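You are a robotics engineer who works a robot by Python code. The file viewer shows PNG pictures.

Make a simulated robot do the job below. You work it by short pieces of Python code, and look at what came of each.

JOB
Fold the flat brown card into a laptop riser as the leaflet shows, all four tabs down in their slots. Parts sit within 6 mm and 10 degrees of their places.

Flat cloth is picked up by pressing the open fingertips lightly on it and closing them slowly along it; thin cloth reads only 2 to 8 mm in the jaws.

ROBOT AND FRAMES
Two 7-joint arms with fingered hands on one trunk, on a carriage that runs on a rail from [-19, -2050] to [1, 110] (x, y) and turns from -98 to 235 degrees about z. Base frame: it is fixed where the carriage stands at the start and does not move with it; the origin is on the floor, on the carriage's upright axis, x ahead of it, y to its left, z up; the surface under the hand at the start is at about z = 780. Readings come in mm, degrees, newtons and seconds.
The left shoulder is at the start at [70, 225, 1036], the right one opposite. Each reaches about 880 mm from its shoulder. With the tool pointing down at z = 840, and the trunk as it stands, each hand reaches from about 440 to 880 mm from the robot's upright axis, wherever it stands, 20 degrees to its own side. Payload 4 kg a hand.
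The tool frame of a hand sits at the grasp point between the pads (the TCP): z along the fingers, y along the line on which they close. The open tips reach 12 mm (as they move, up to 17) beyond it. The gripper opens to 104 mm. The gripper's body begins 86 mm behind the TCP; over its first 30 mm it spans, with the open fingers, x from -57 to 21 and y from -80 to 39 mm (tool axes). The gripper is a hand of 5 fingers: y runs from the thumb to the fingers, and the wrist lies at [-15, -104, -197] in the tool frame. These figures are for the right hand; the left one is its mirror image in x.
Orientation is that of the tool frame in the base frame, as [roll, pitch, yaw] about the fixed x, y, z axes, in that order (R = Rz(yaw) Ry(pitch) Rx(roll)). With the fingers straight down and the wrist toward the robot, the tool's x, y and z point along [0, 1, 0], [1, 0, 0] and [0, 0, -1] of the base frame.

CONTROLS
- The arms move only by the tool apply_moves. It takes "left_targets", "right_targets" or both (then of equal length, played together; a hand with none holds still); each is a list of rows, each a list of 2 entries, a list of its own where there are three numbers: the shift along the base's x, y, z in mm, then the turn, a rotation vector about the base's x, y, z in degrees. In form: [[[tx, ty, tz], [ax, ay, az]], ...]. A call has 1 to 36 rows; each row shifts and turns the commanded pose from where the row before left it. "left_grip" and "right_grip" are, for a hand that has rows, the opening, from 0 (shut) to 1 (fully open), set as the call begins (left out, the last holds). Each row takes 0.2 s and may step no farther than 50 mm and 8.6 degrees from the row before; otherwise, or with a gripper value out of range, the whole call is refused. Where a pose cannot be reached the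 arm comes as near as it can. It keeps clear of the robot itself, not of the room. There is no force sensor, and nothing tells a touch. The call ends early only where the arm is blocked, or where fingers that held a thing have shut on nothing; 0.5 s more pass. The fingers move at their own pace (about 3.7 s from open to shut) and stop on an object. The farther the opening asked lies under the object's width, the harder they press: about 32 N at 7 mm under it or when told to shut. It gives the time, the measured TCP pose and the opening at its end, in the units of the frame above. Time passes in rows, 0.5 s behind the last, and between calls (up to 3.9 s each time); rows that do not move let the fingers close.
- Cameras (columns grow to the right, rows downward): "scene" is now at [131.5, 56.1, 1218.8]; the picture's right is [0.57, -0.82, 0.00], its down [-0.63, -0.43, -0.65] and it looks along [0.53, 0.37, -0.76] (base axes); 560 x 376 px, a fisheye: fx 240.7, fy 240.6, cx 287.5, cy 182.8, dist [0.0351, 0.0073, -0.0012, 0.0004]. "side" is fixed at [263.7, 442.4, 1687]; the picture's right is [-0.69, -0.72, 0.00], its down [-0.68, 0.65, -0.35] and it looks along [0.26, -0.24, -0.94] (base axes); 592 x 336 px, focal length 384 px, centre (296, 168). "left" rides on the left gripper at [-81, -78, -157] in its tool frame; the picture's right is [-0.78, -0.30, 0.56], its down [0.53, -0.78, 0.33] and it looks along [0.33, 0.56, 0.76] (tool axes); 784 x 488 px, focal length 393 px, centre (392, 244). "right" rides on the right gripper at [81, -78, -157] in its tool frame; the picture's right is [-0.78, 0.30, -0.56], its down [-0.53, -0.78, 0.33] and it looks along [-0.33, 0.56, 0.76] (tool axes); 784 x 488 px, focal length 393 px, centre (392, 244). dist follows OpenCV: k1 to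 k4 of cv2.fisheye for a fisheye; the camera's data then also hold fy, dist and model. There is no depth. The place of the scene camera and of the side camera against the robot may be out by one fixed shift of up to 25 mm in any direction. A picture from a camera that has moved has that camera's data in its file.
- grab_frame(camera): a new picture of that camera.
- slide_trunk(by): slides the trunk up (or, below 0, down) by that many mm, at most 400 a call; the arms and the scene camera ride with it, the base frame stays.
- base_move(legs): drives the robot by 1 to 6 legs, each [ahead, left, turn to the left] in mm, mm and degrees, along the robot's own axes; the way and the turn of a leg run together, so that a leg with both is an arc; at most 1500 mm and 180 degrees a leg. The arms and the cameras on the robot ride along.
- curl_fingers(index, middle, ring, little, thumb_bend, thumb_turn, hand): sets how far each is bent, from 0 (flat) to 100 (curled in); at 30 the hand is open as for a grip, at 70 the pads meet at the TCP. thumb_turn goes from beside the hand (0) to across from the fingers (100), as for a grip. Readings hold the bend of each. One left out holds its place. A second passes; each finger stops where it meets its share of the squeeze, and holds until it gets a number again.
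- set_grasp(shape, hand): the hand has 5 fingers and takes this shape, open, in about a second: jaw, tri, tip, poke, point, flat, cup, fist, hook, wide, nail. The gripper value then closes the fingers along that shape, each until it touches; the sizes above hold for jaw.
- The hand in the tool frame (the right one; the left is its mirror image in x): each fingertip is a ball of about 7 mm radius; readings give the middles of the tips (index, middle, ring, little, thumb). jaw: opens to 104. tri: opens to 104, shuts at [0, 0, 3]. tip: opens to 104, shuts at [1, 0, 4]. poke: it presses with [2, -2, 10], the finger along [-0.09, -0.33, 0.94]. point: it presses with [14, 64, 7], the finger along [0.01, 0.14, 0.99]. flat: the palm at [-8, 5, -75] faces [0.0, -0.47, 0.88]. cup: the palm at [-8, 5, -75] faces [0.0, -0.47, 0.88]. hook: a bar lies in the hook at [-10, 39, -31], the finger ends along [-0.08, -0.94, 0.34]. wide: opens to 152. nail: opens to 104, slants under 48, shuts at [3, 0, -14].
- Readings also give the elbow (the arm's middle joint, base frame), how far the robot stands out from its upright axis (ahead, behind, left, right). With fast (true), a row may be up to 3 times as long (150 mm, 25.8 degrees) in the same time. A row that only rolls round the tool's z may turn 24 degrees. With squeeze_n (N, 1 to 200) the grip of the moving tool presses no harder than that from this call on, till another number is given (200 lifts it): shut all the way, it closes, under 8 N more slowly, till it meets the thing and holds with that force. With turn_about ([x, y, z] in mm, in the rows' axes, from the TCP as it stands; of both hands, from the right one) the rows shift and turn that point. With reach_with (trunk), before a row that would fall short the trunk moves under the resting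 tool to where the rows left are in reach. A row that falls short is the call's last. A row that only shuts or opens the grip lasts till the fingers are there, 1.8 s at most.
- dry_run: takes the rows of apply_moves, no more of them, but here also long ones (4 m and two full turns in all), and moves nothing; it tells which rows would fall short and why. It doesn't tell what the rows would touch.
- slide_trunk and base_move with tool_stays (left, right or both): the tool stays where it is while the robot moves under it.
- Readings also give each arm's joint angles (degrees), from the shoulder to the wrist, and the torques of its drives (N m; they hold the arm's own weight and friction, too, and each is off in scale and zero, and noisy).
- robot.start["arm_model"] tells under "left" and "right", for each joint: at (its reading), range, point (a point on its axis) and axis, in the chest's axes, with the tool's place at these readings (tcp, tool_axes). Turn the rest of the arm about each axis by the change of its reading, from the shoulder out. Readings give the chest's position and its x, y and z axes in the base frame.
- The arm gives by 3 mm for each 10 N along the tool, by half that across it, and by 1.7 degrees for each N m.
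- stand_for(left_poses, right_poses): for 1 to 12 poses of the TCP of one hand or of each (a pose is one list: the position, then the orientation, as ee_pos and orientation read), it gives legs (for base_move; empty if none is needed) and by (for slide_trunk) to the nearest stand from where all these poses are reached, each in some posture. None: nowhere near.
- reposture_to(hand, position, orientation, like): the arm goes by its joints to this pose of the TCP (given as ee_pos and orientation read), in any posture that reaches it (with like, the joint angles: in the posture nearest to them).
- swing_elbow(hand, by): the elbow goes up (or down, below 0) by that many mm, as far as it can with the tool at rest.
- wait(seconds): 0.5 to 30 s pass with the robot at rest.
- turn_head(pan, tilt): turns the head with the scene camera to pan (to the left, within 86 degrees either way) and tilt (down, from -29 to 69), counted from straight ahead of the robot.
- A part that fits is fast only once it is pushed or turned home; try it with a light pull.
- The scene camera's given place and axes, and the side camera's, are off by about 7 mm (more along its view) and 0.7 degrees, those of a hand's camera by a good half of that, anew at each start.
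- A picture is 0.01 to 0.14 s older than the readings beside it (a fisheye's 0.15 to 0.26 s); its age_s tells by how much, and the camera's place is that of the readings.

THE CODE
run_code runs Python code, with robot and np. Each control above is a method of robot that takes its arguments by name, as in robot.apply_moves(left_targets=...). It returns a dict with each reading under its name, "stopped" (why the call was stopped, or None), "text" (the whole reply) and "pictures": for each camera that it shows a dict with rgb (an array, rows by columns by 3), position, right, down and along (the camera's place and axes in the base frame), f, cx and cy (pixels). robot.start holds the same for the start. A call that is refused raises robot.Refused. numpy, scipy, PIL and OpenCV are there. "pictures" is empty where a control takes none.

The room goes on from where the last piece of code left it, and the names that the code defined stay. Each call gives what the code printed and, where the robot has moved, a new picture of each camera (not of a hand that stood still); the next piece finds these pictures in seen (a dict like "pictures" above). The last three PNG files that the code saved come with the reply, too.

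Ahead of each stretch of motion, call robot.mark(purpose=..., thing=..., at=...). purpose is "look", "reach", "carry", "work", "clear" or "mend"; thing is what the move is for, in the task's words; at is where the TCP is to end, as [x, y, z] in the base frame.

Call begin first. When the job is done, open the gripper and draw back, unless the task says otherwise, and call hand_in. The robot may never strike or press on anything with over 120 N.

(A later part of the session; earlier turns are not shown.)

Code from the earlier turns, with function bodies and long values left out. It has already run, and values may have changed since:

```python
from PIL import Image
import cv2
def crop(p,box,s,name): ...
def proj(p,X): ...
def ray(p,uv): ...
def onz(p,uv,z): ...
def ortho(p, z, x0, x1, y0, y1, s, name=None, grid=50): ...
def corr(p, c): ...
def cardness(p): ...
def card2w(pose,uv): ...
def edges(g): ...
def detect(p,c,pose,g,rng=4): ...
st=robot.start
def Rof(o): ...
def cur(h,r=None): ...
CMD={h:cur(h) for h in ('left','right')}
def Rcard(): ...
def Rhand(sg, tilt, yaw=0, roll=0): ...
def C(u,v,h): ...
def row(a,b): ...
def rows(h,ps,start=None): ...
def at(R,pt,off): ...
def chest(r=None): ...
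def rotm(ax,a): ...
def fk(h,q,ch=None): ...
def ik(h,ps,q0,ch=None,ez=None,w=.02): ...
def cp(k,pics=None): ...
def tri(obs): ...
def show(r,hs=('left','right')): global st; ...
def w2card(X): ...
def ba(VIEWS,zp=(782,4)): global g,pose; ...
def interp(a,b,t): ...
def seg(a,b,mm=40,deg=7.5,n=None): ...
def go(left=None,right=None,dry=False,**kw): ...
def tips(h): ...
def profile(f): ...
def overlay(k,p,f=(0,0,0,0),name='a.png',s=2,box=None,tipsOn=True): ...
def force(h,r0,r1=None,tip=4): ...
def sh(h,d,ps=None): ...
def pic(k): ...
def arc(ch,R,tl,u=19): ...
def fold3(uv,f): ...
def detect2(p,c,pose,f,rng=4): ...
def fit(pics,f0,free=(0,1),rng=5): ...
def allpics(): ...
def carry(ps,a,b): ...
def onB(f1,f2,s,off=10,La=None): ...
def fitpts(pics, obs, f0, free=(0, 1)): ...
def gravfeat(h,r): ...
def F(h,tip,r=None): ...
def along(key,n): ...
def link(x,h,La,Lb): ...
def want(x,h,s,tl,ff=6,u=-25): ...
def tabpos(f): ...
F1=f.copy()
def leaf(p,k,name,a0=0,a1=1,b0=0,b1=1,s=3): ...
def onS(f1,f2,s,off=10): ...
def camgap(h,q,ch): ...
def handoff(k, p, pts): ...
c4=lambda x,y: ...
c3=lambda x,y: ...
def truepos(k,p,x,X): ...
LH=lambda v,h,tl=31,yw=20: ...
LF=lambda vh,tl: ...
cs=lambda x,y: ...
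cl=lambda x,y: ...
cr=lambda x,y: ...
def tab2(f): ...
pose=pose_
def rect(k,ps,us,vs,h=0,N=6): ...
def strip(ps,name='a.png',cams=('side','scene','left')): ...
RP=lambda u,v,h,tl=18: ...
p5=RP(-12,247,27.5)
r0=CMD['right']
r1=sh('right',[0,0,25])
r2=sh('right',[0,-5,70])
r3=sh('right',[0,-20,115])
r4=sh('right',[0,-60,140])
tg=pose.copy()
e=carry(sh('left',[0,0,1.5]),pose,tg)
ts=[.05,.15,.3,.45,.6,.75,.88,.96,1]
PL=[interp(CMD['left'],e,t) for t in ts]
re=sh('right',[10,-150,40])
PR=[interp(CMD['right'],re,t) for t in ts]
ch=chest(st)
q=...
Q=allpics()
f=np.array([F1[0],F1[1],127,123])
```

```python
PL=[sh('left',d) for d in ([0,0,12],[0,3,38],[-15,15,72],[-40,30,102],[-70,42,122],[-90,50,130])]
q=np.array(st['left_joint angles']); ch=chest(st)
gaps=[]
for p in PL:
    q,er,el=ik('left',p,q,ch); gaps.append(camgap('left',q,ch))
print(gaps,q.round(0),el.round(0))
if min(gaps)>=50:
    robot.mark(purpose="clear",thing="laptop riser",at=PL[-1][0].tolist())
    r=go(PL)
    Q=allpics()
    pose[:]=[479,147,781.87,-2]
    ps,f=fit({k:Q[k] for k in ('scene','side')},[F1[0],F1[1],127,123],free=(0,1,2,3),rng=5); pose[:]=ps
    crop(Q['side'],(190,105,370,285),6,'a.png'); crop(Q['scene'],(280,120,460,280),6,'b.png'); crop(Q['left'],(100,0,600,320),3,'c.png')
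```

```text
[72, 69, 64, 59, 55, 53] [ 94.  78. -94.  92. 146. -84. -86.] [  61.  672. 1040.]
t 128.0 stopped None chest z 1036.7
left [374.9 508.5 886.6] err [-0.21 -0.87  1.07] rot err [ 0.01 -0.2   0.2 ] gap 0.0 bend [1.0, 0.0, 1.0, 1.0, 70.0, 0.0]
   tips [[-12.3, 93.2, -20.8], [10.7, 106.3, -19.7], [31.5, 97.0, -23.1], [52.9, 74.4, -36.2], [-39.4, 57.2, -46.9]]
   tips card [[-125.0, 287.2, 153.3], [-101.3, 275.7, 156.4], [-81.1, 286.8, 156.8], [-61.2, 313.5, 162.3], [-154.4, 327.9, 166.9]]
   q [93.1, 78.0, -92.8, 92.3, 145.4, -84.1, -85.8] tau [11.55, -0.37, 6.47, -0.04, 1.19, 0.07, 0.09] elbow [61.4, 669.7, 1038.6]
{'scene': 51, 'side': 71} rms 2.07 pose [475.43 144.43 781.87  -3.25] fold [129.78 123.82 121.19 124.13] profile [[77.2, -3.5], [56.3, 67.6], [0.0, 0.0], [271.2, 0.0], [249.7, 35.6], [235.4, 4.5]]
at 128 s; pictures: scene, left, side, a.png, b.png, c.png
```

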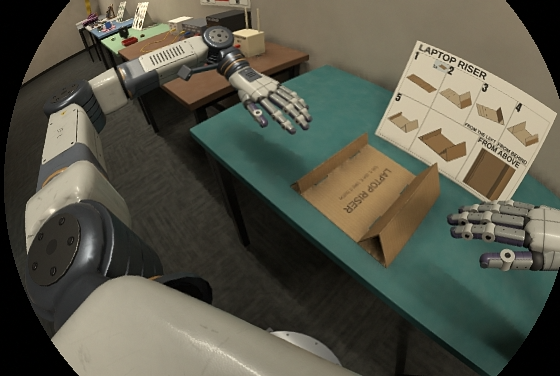

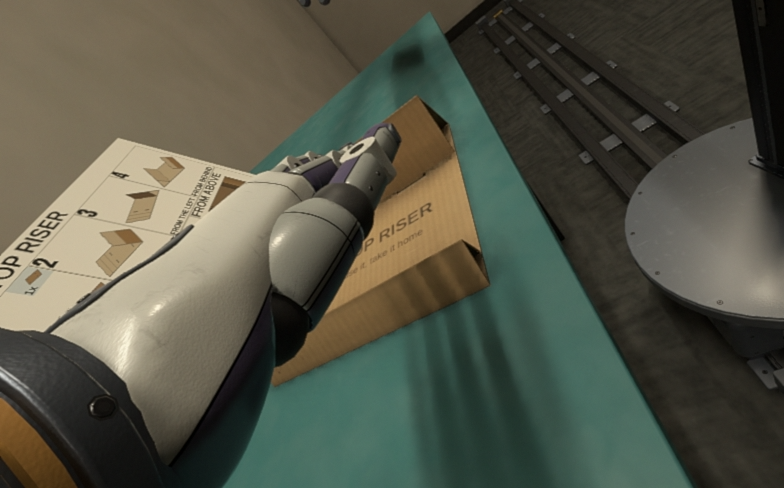

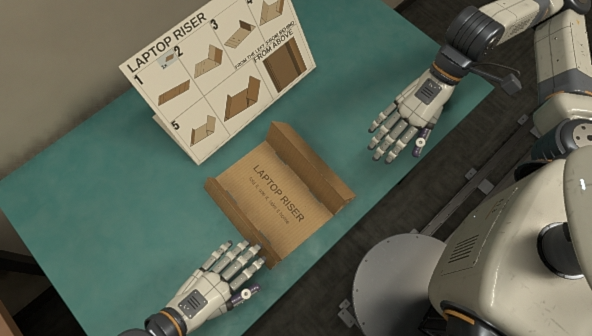

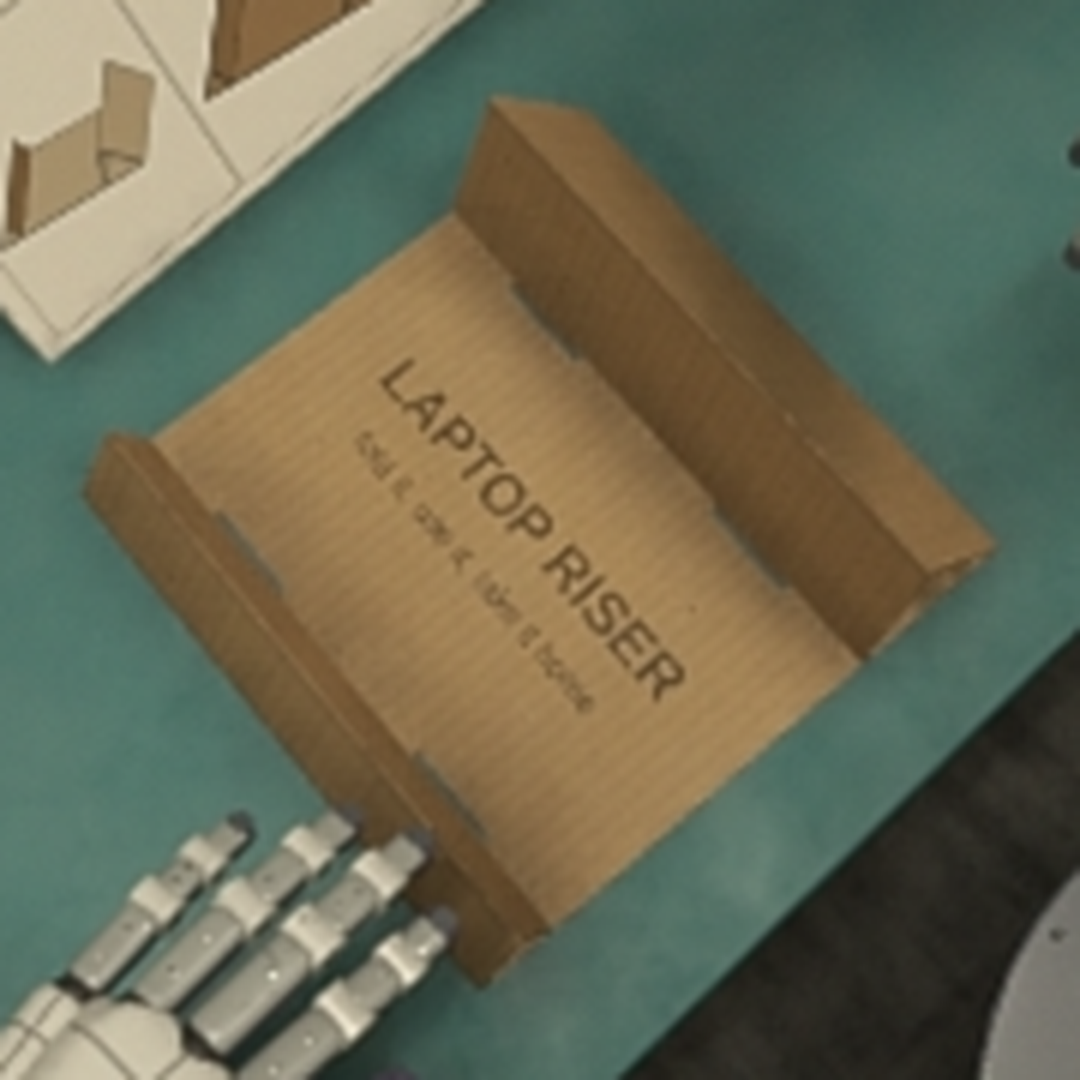

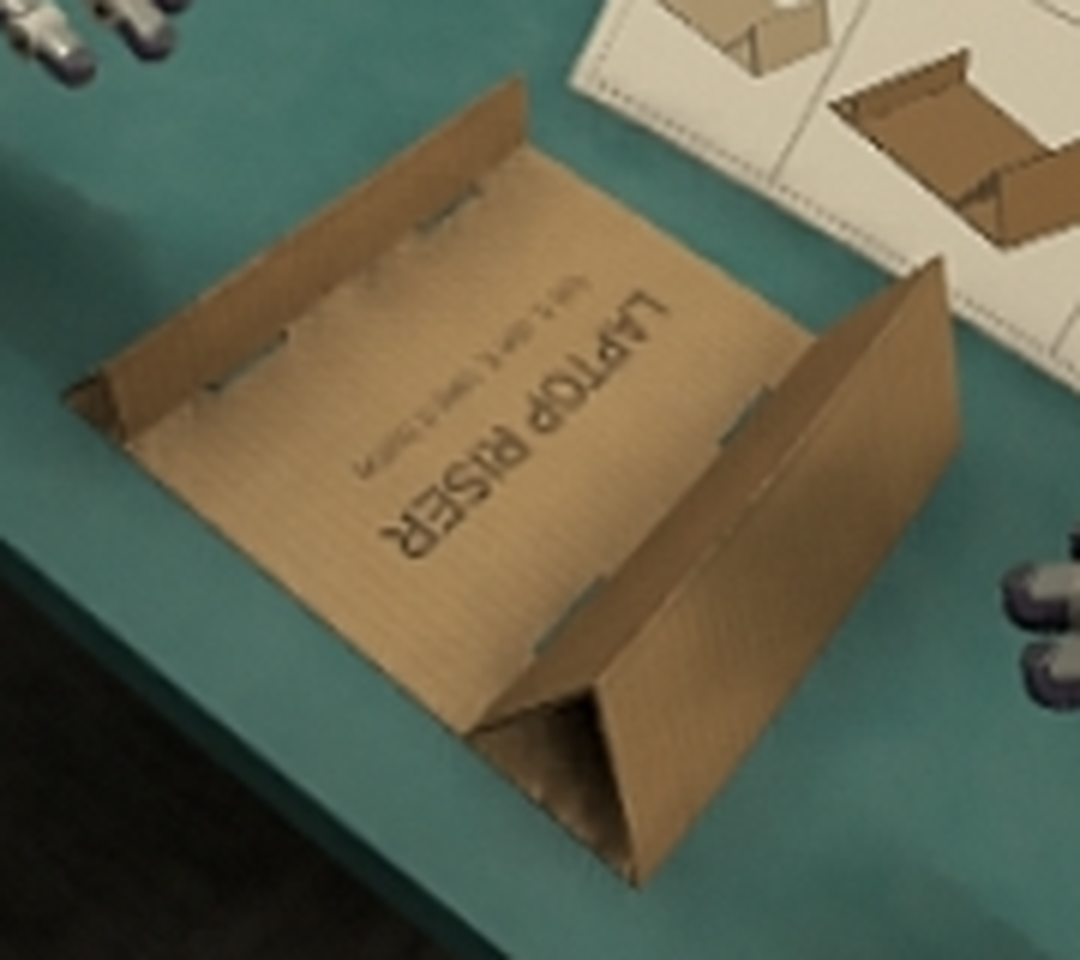

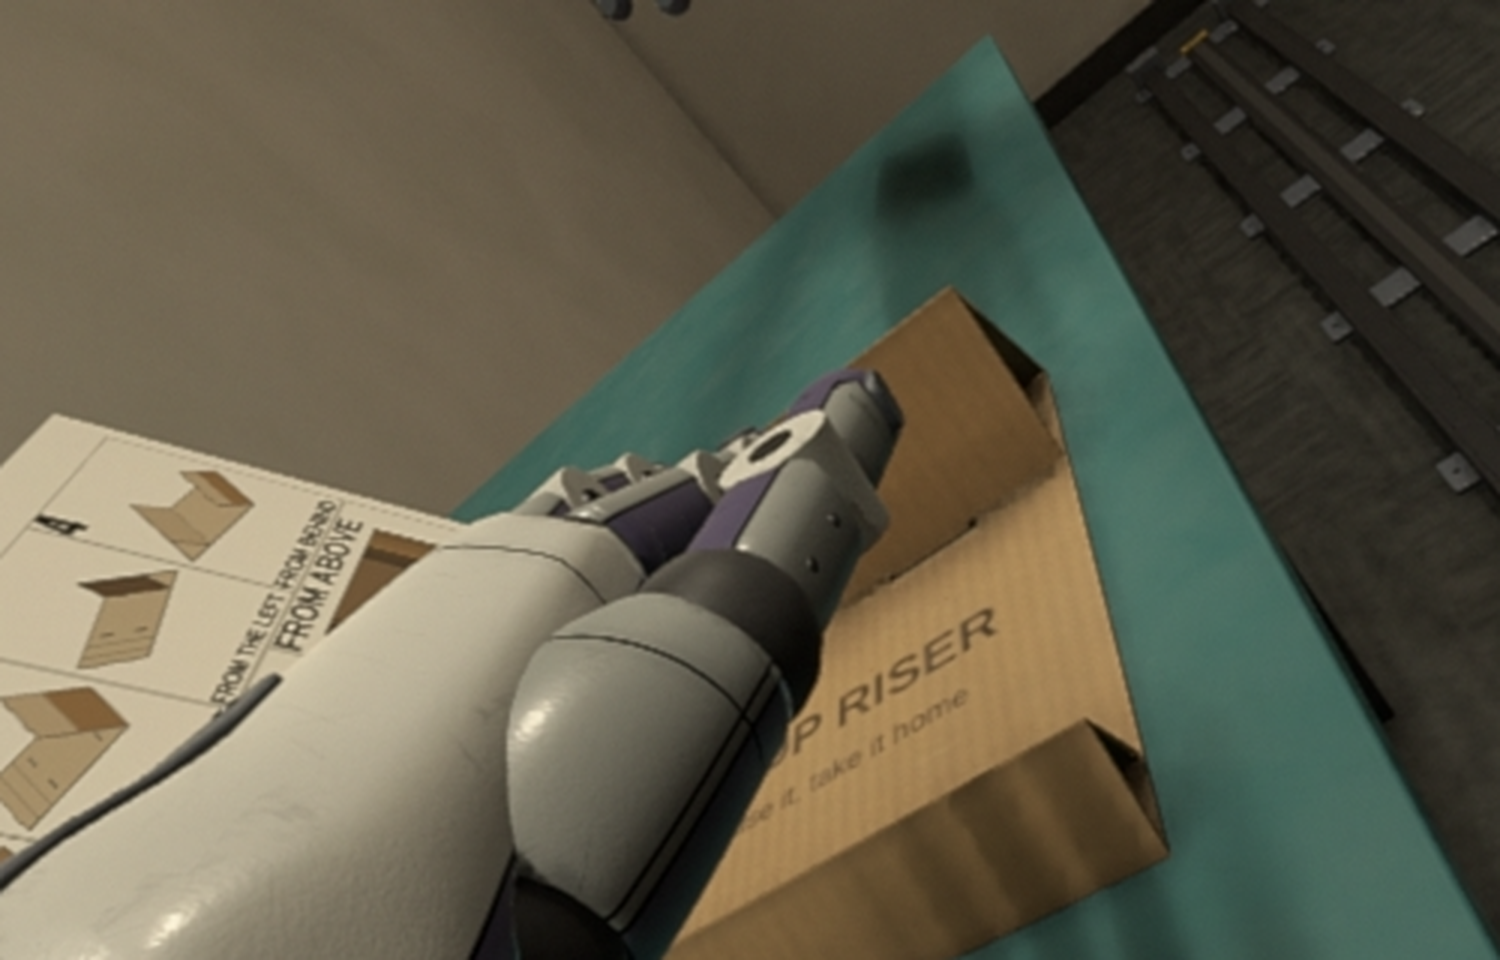

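```python
sd=lambda x,y: np.array([190+x/6,105+y/6]); sc=lambda x,y: np.array([280+x/6,120+y/6]); lf=lambda x,y: np.array([100+x/3,y/3])
obs=[('side',1,1,sd(494,96)),('side',1,2,sd(584,106)),('side',1,0,sd(455,208)),('side',-1,2,sd(998,547)),('side',-1,0,sd(865,662)),('side',-1,1,sd(932,573)),
('side',1,3,sd(82,490)),('side',1,4,sd(113,432)),('side',1,5,sd(150,437)),('side',-1,3,sd(485,990)),('side',-1,5,sd(550,930)),
('scene',-1,1,sc(597,680)),('scene',-1,2,sc(638,888)),('scene',1,1,sc(942,255)),('scene',1,2,sc(961,438)),('scene',-1,0,sc(468,733)),
('scene',1,4,sc(522,74)),('scene',1,5,sc(527,143)),('scene',-1,3,sc(60,397)),('scene',-1,4,sc(106,372)),('scene',-1,5,sc(126,443)),
('left',-1,1,lf(951,286)),('left',-1,0,lf(1061,452)),('left',-1,2,lf(1046,373)),('left',-1,4,lf(1086,718)),('left',-1,3,lf(1167,853))]
ps,f=fitpts(Q,obs,[125,125,125,125],free=(0,1,2,3))
a=robot.start['pictures']['side']['rgb']; b=Q['side']['rgb']
Image.fromarray(np.vstack([a,b])).resize((1184,1344),Image.LANCZOS).save('a.png')
g1=cv2.cvtColor(a[0:110,115:320],cv2.COLOR_RGB2GRAY).astype(np.float32); g2=cv2.cvtColor(b[0:110,115:320],cv2.COLOR_RGB2GRAY).astype(np.float32)
print(cv2.findTransformECC(g1,g2,np.eye(2,3,dtype=np.float32),cv2.MOTION_EUCLIDEAN))
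```

```text
res [-0.4 -0.3  1.   0.4  0.  -0.6  0.5 -0.3  0.1 -0.5  0.4 -0.3  0.1 -0.  -0.1 -1.1  0.   0.1 -0.5 -0.3  0.5 -0.4 -1.  -0.1 -0.1 -1.1 -0.7 -1.  -0.3 -0.1 -0.3
 -0.5  0.2 -0.1 -0.2 -0.8 -0.  -0.9  0.1 -0.2 -0.5  0.3  0.1 -1.5  0.3 -1.3 -0.1 -1.8  0.1 -2.1  0.1 -2.1] 
pose [475.77 145.37 781.87  -3.24] fold [123.91 125.82 125.25 126.74] [[74.8, 3.5], [49.1, 73.0], [0.0, 0.0], [271.2, 0.0], [247.2, 34.0], [236.6, 1.5]]
(0.9899784355527782, array([[ 1.  , -0.  ,  0.02],
       [ 0.  ,  1.  , -0.01]], dtype=float32))
at 128 s; pictures: a.png
```

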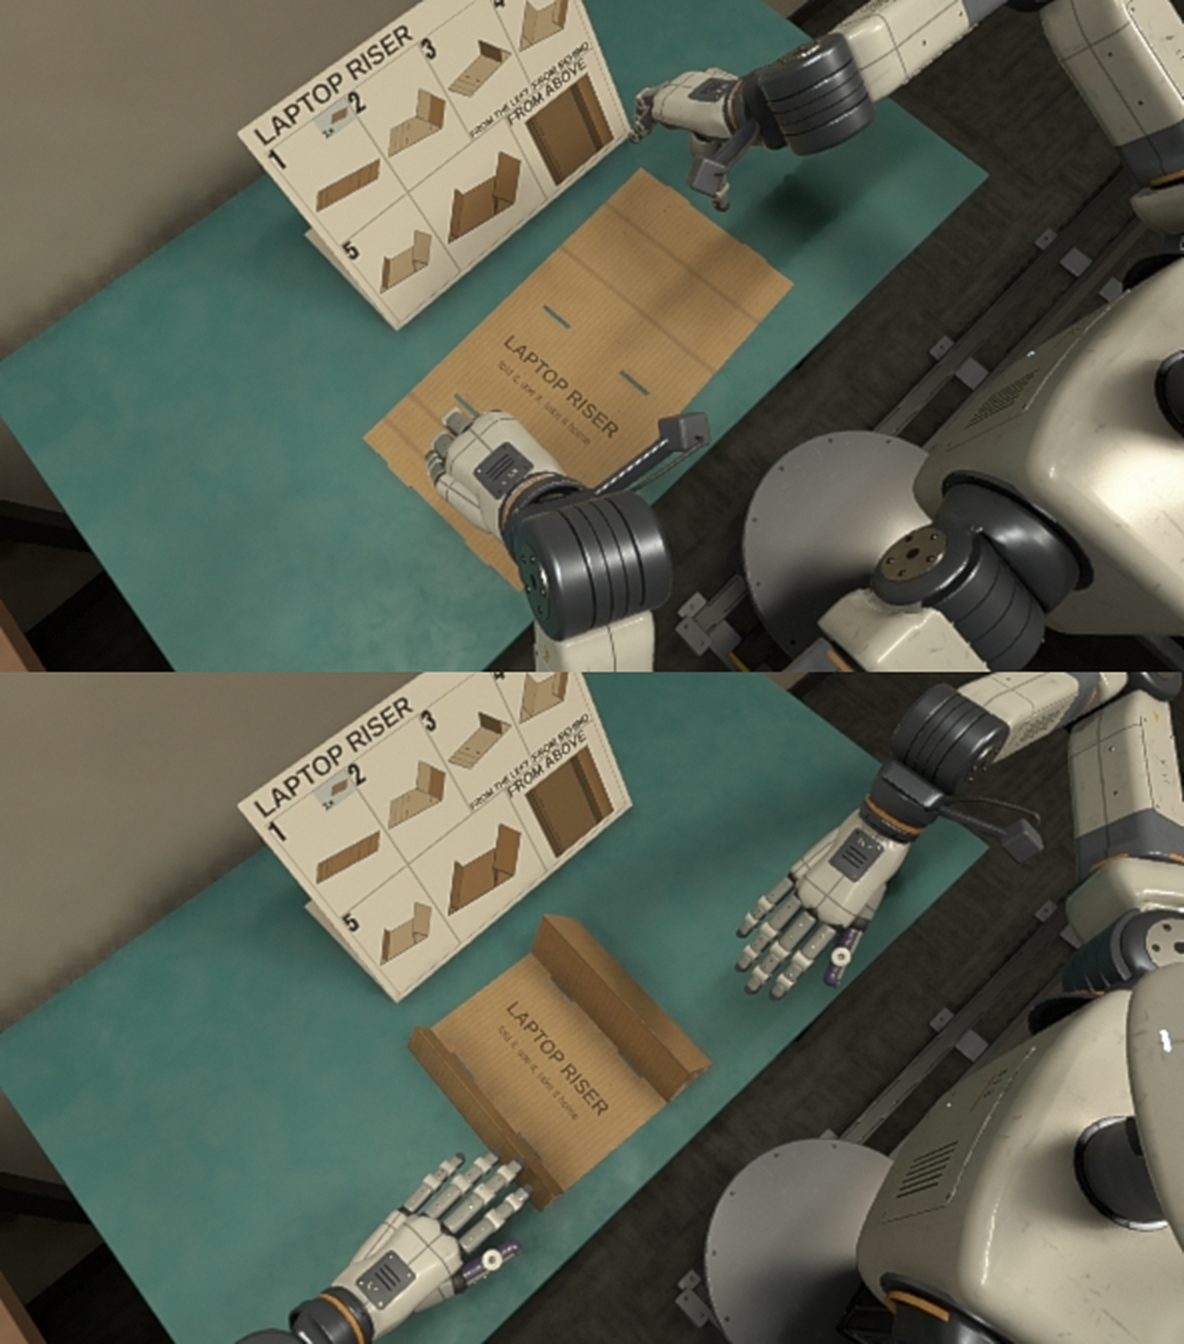

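Request:
hand_in()

```text
Handed in.
```

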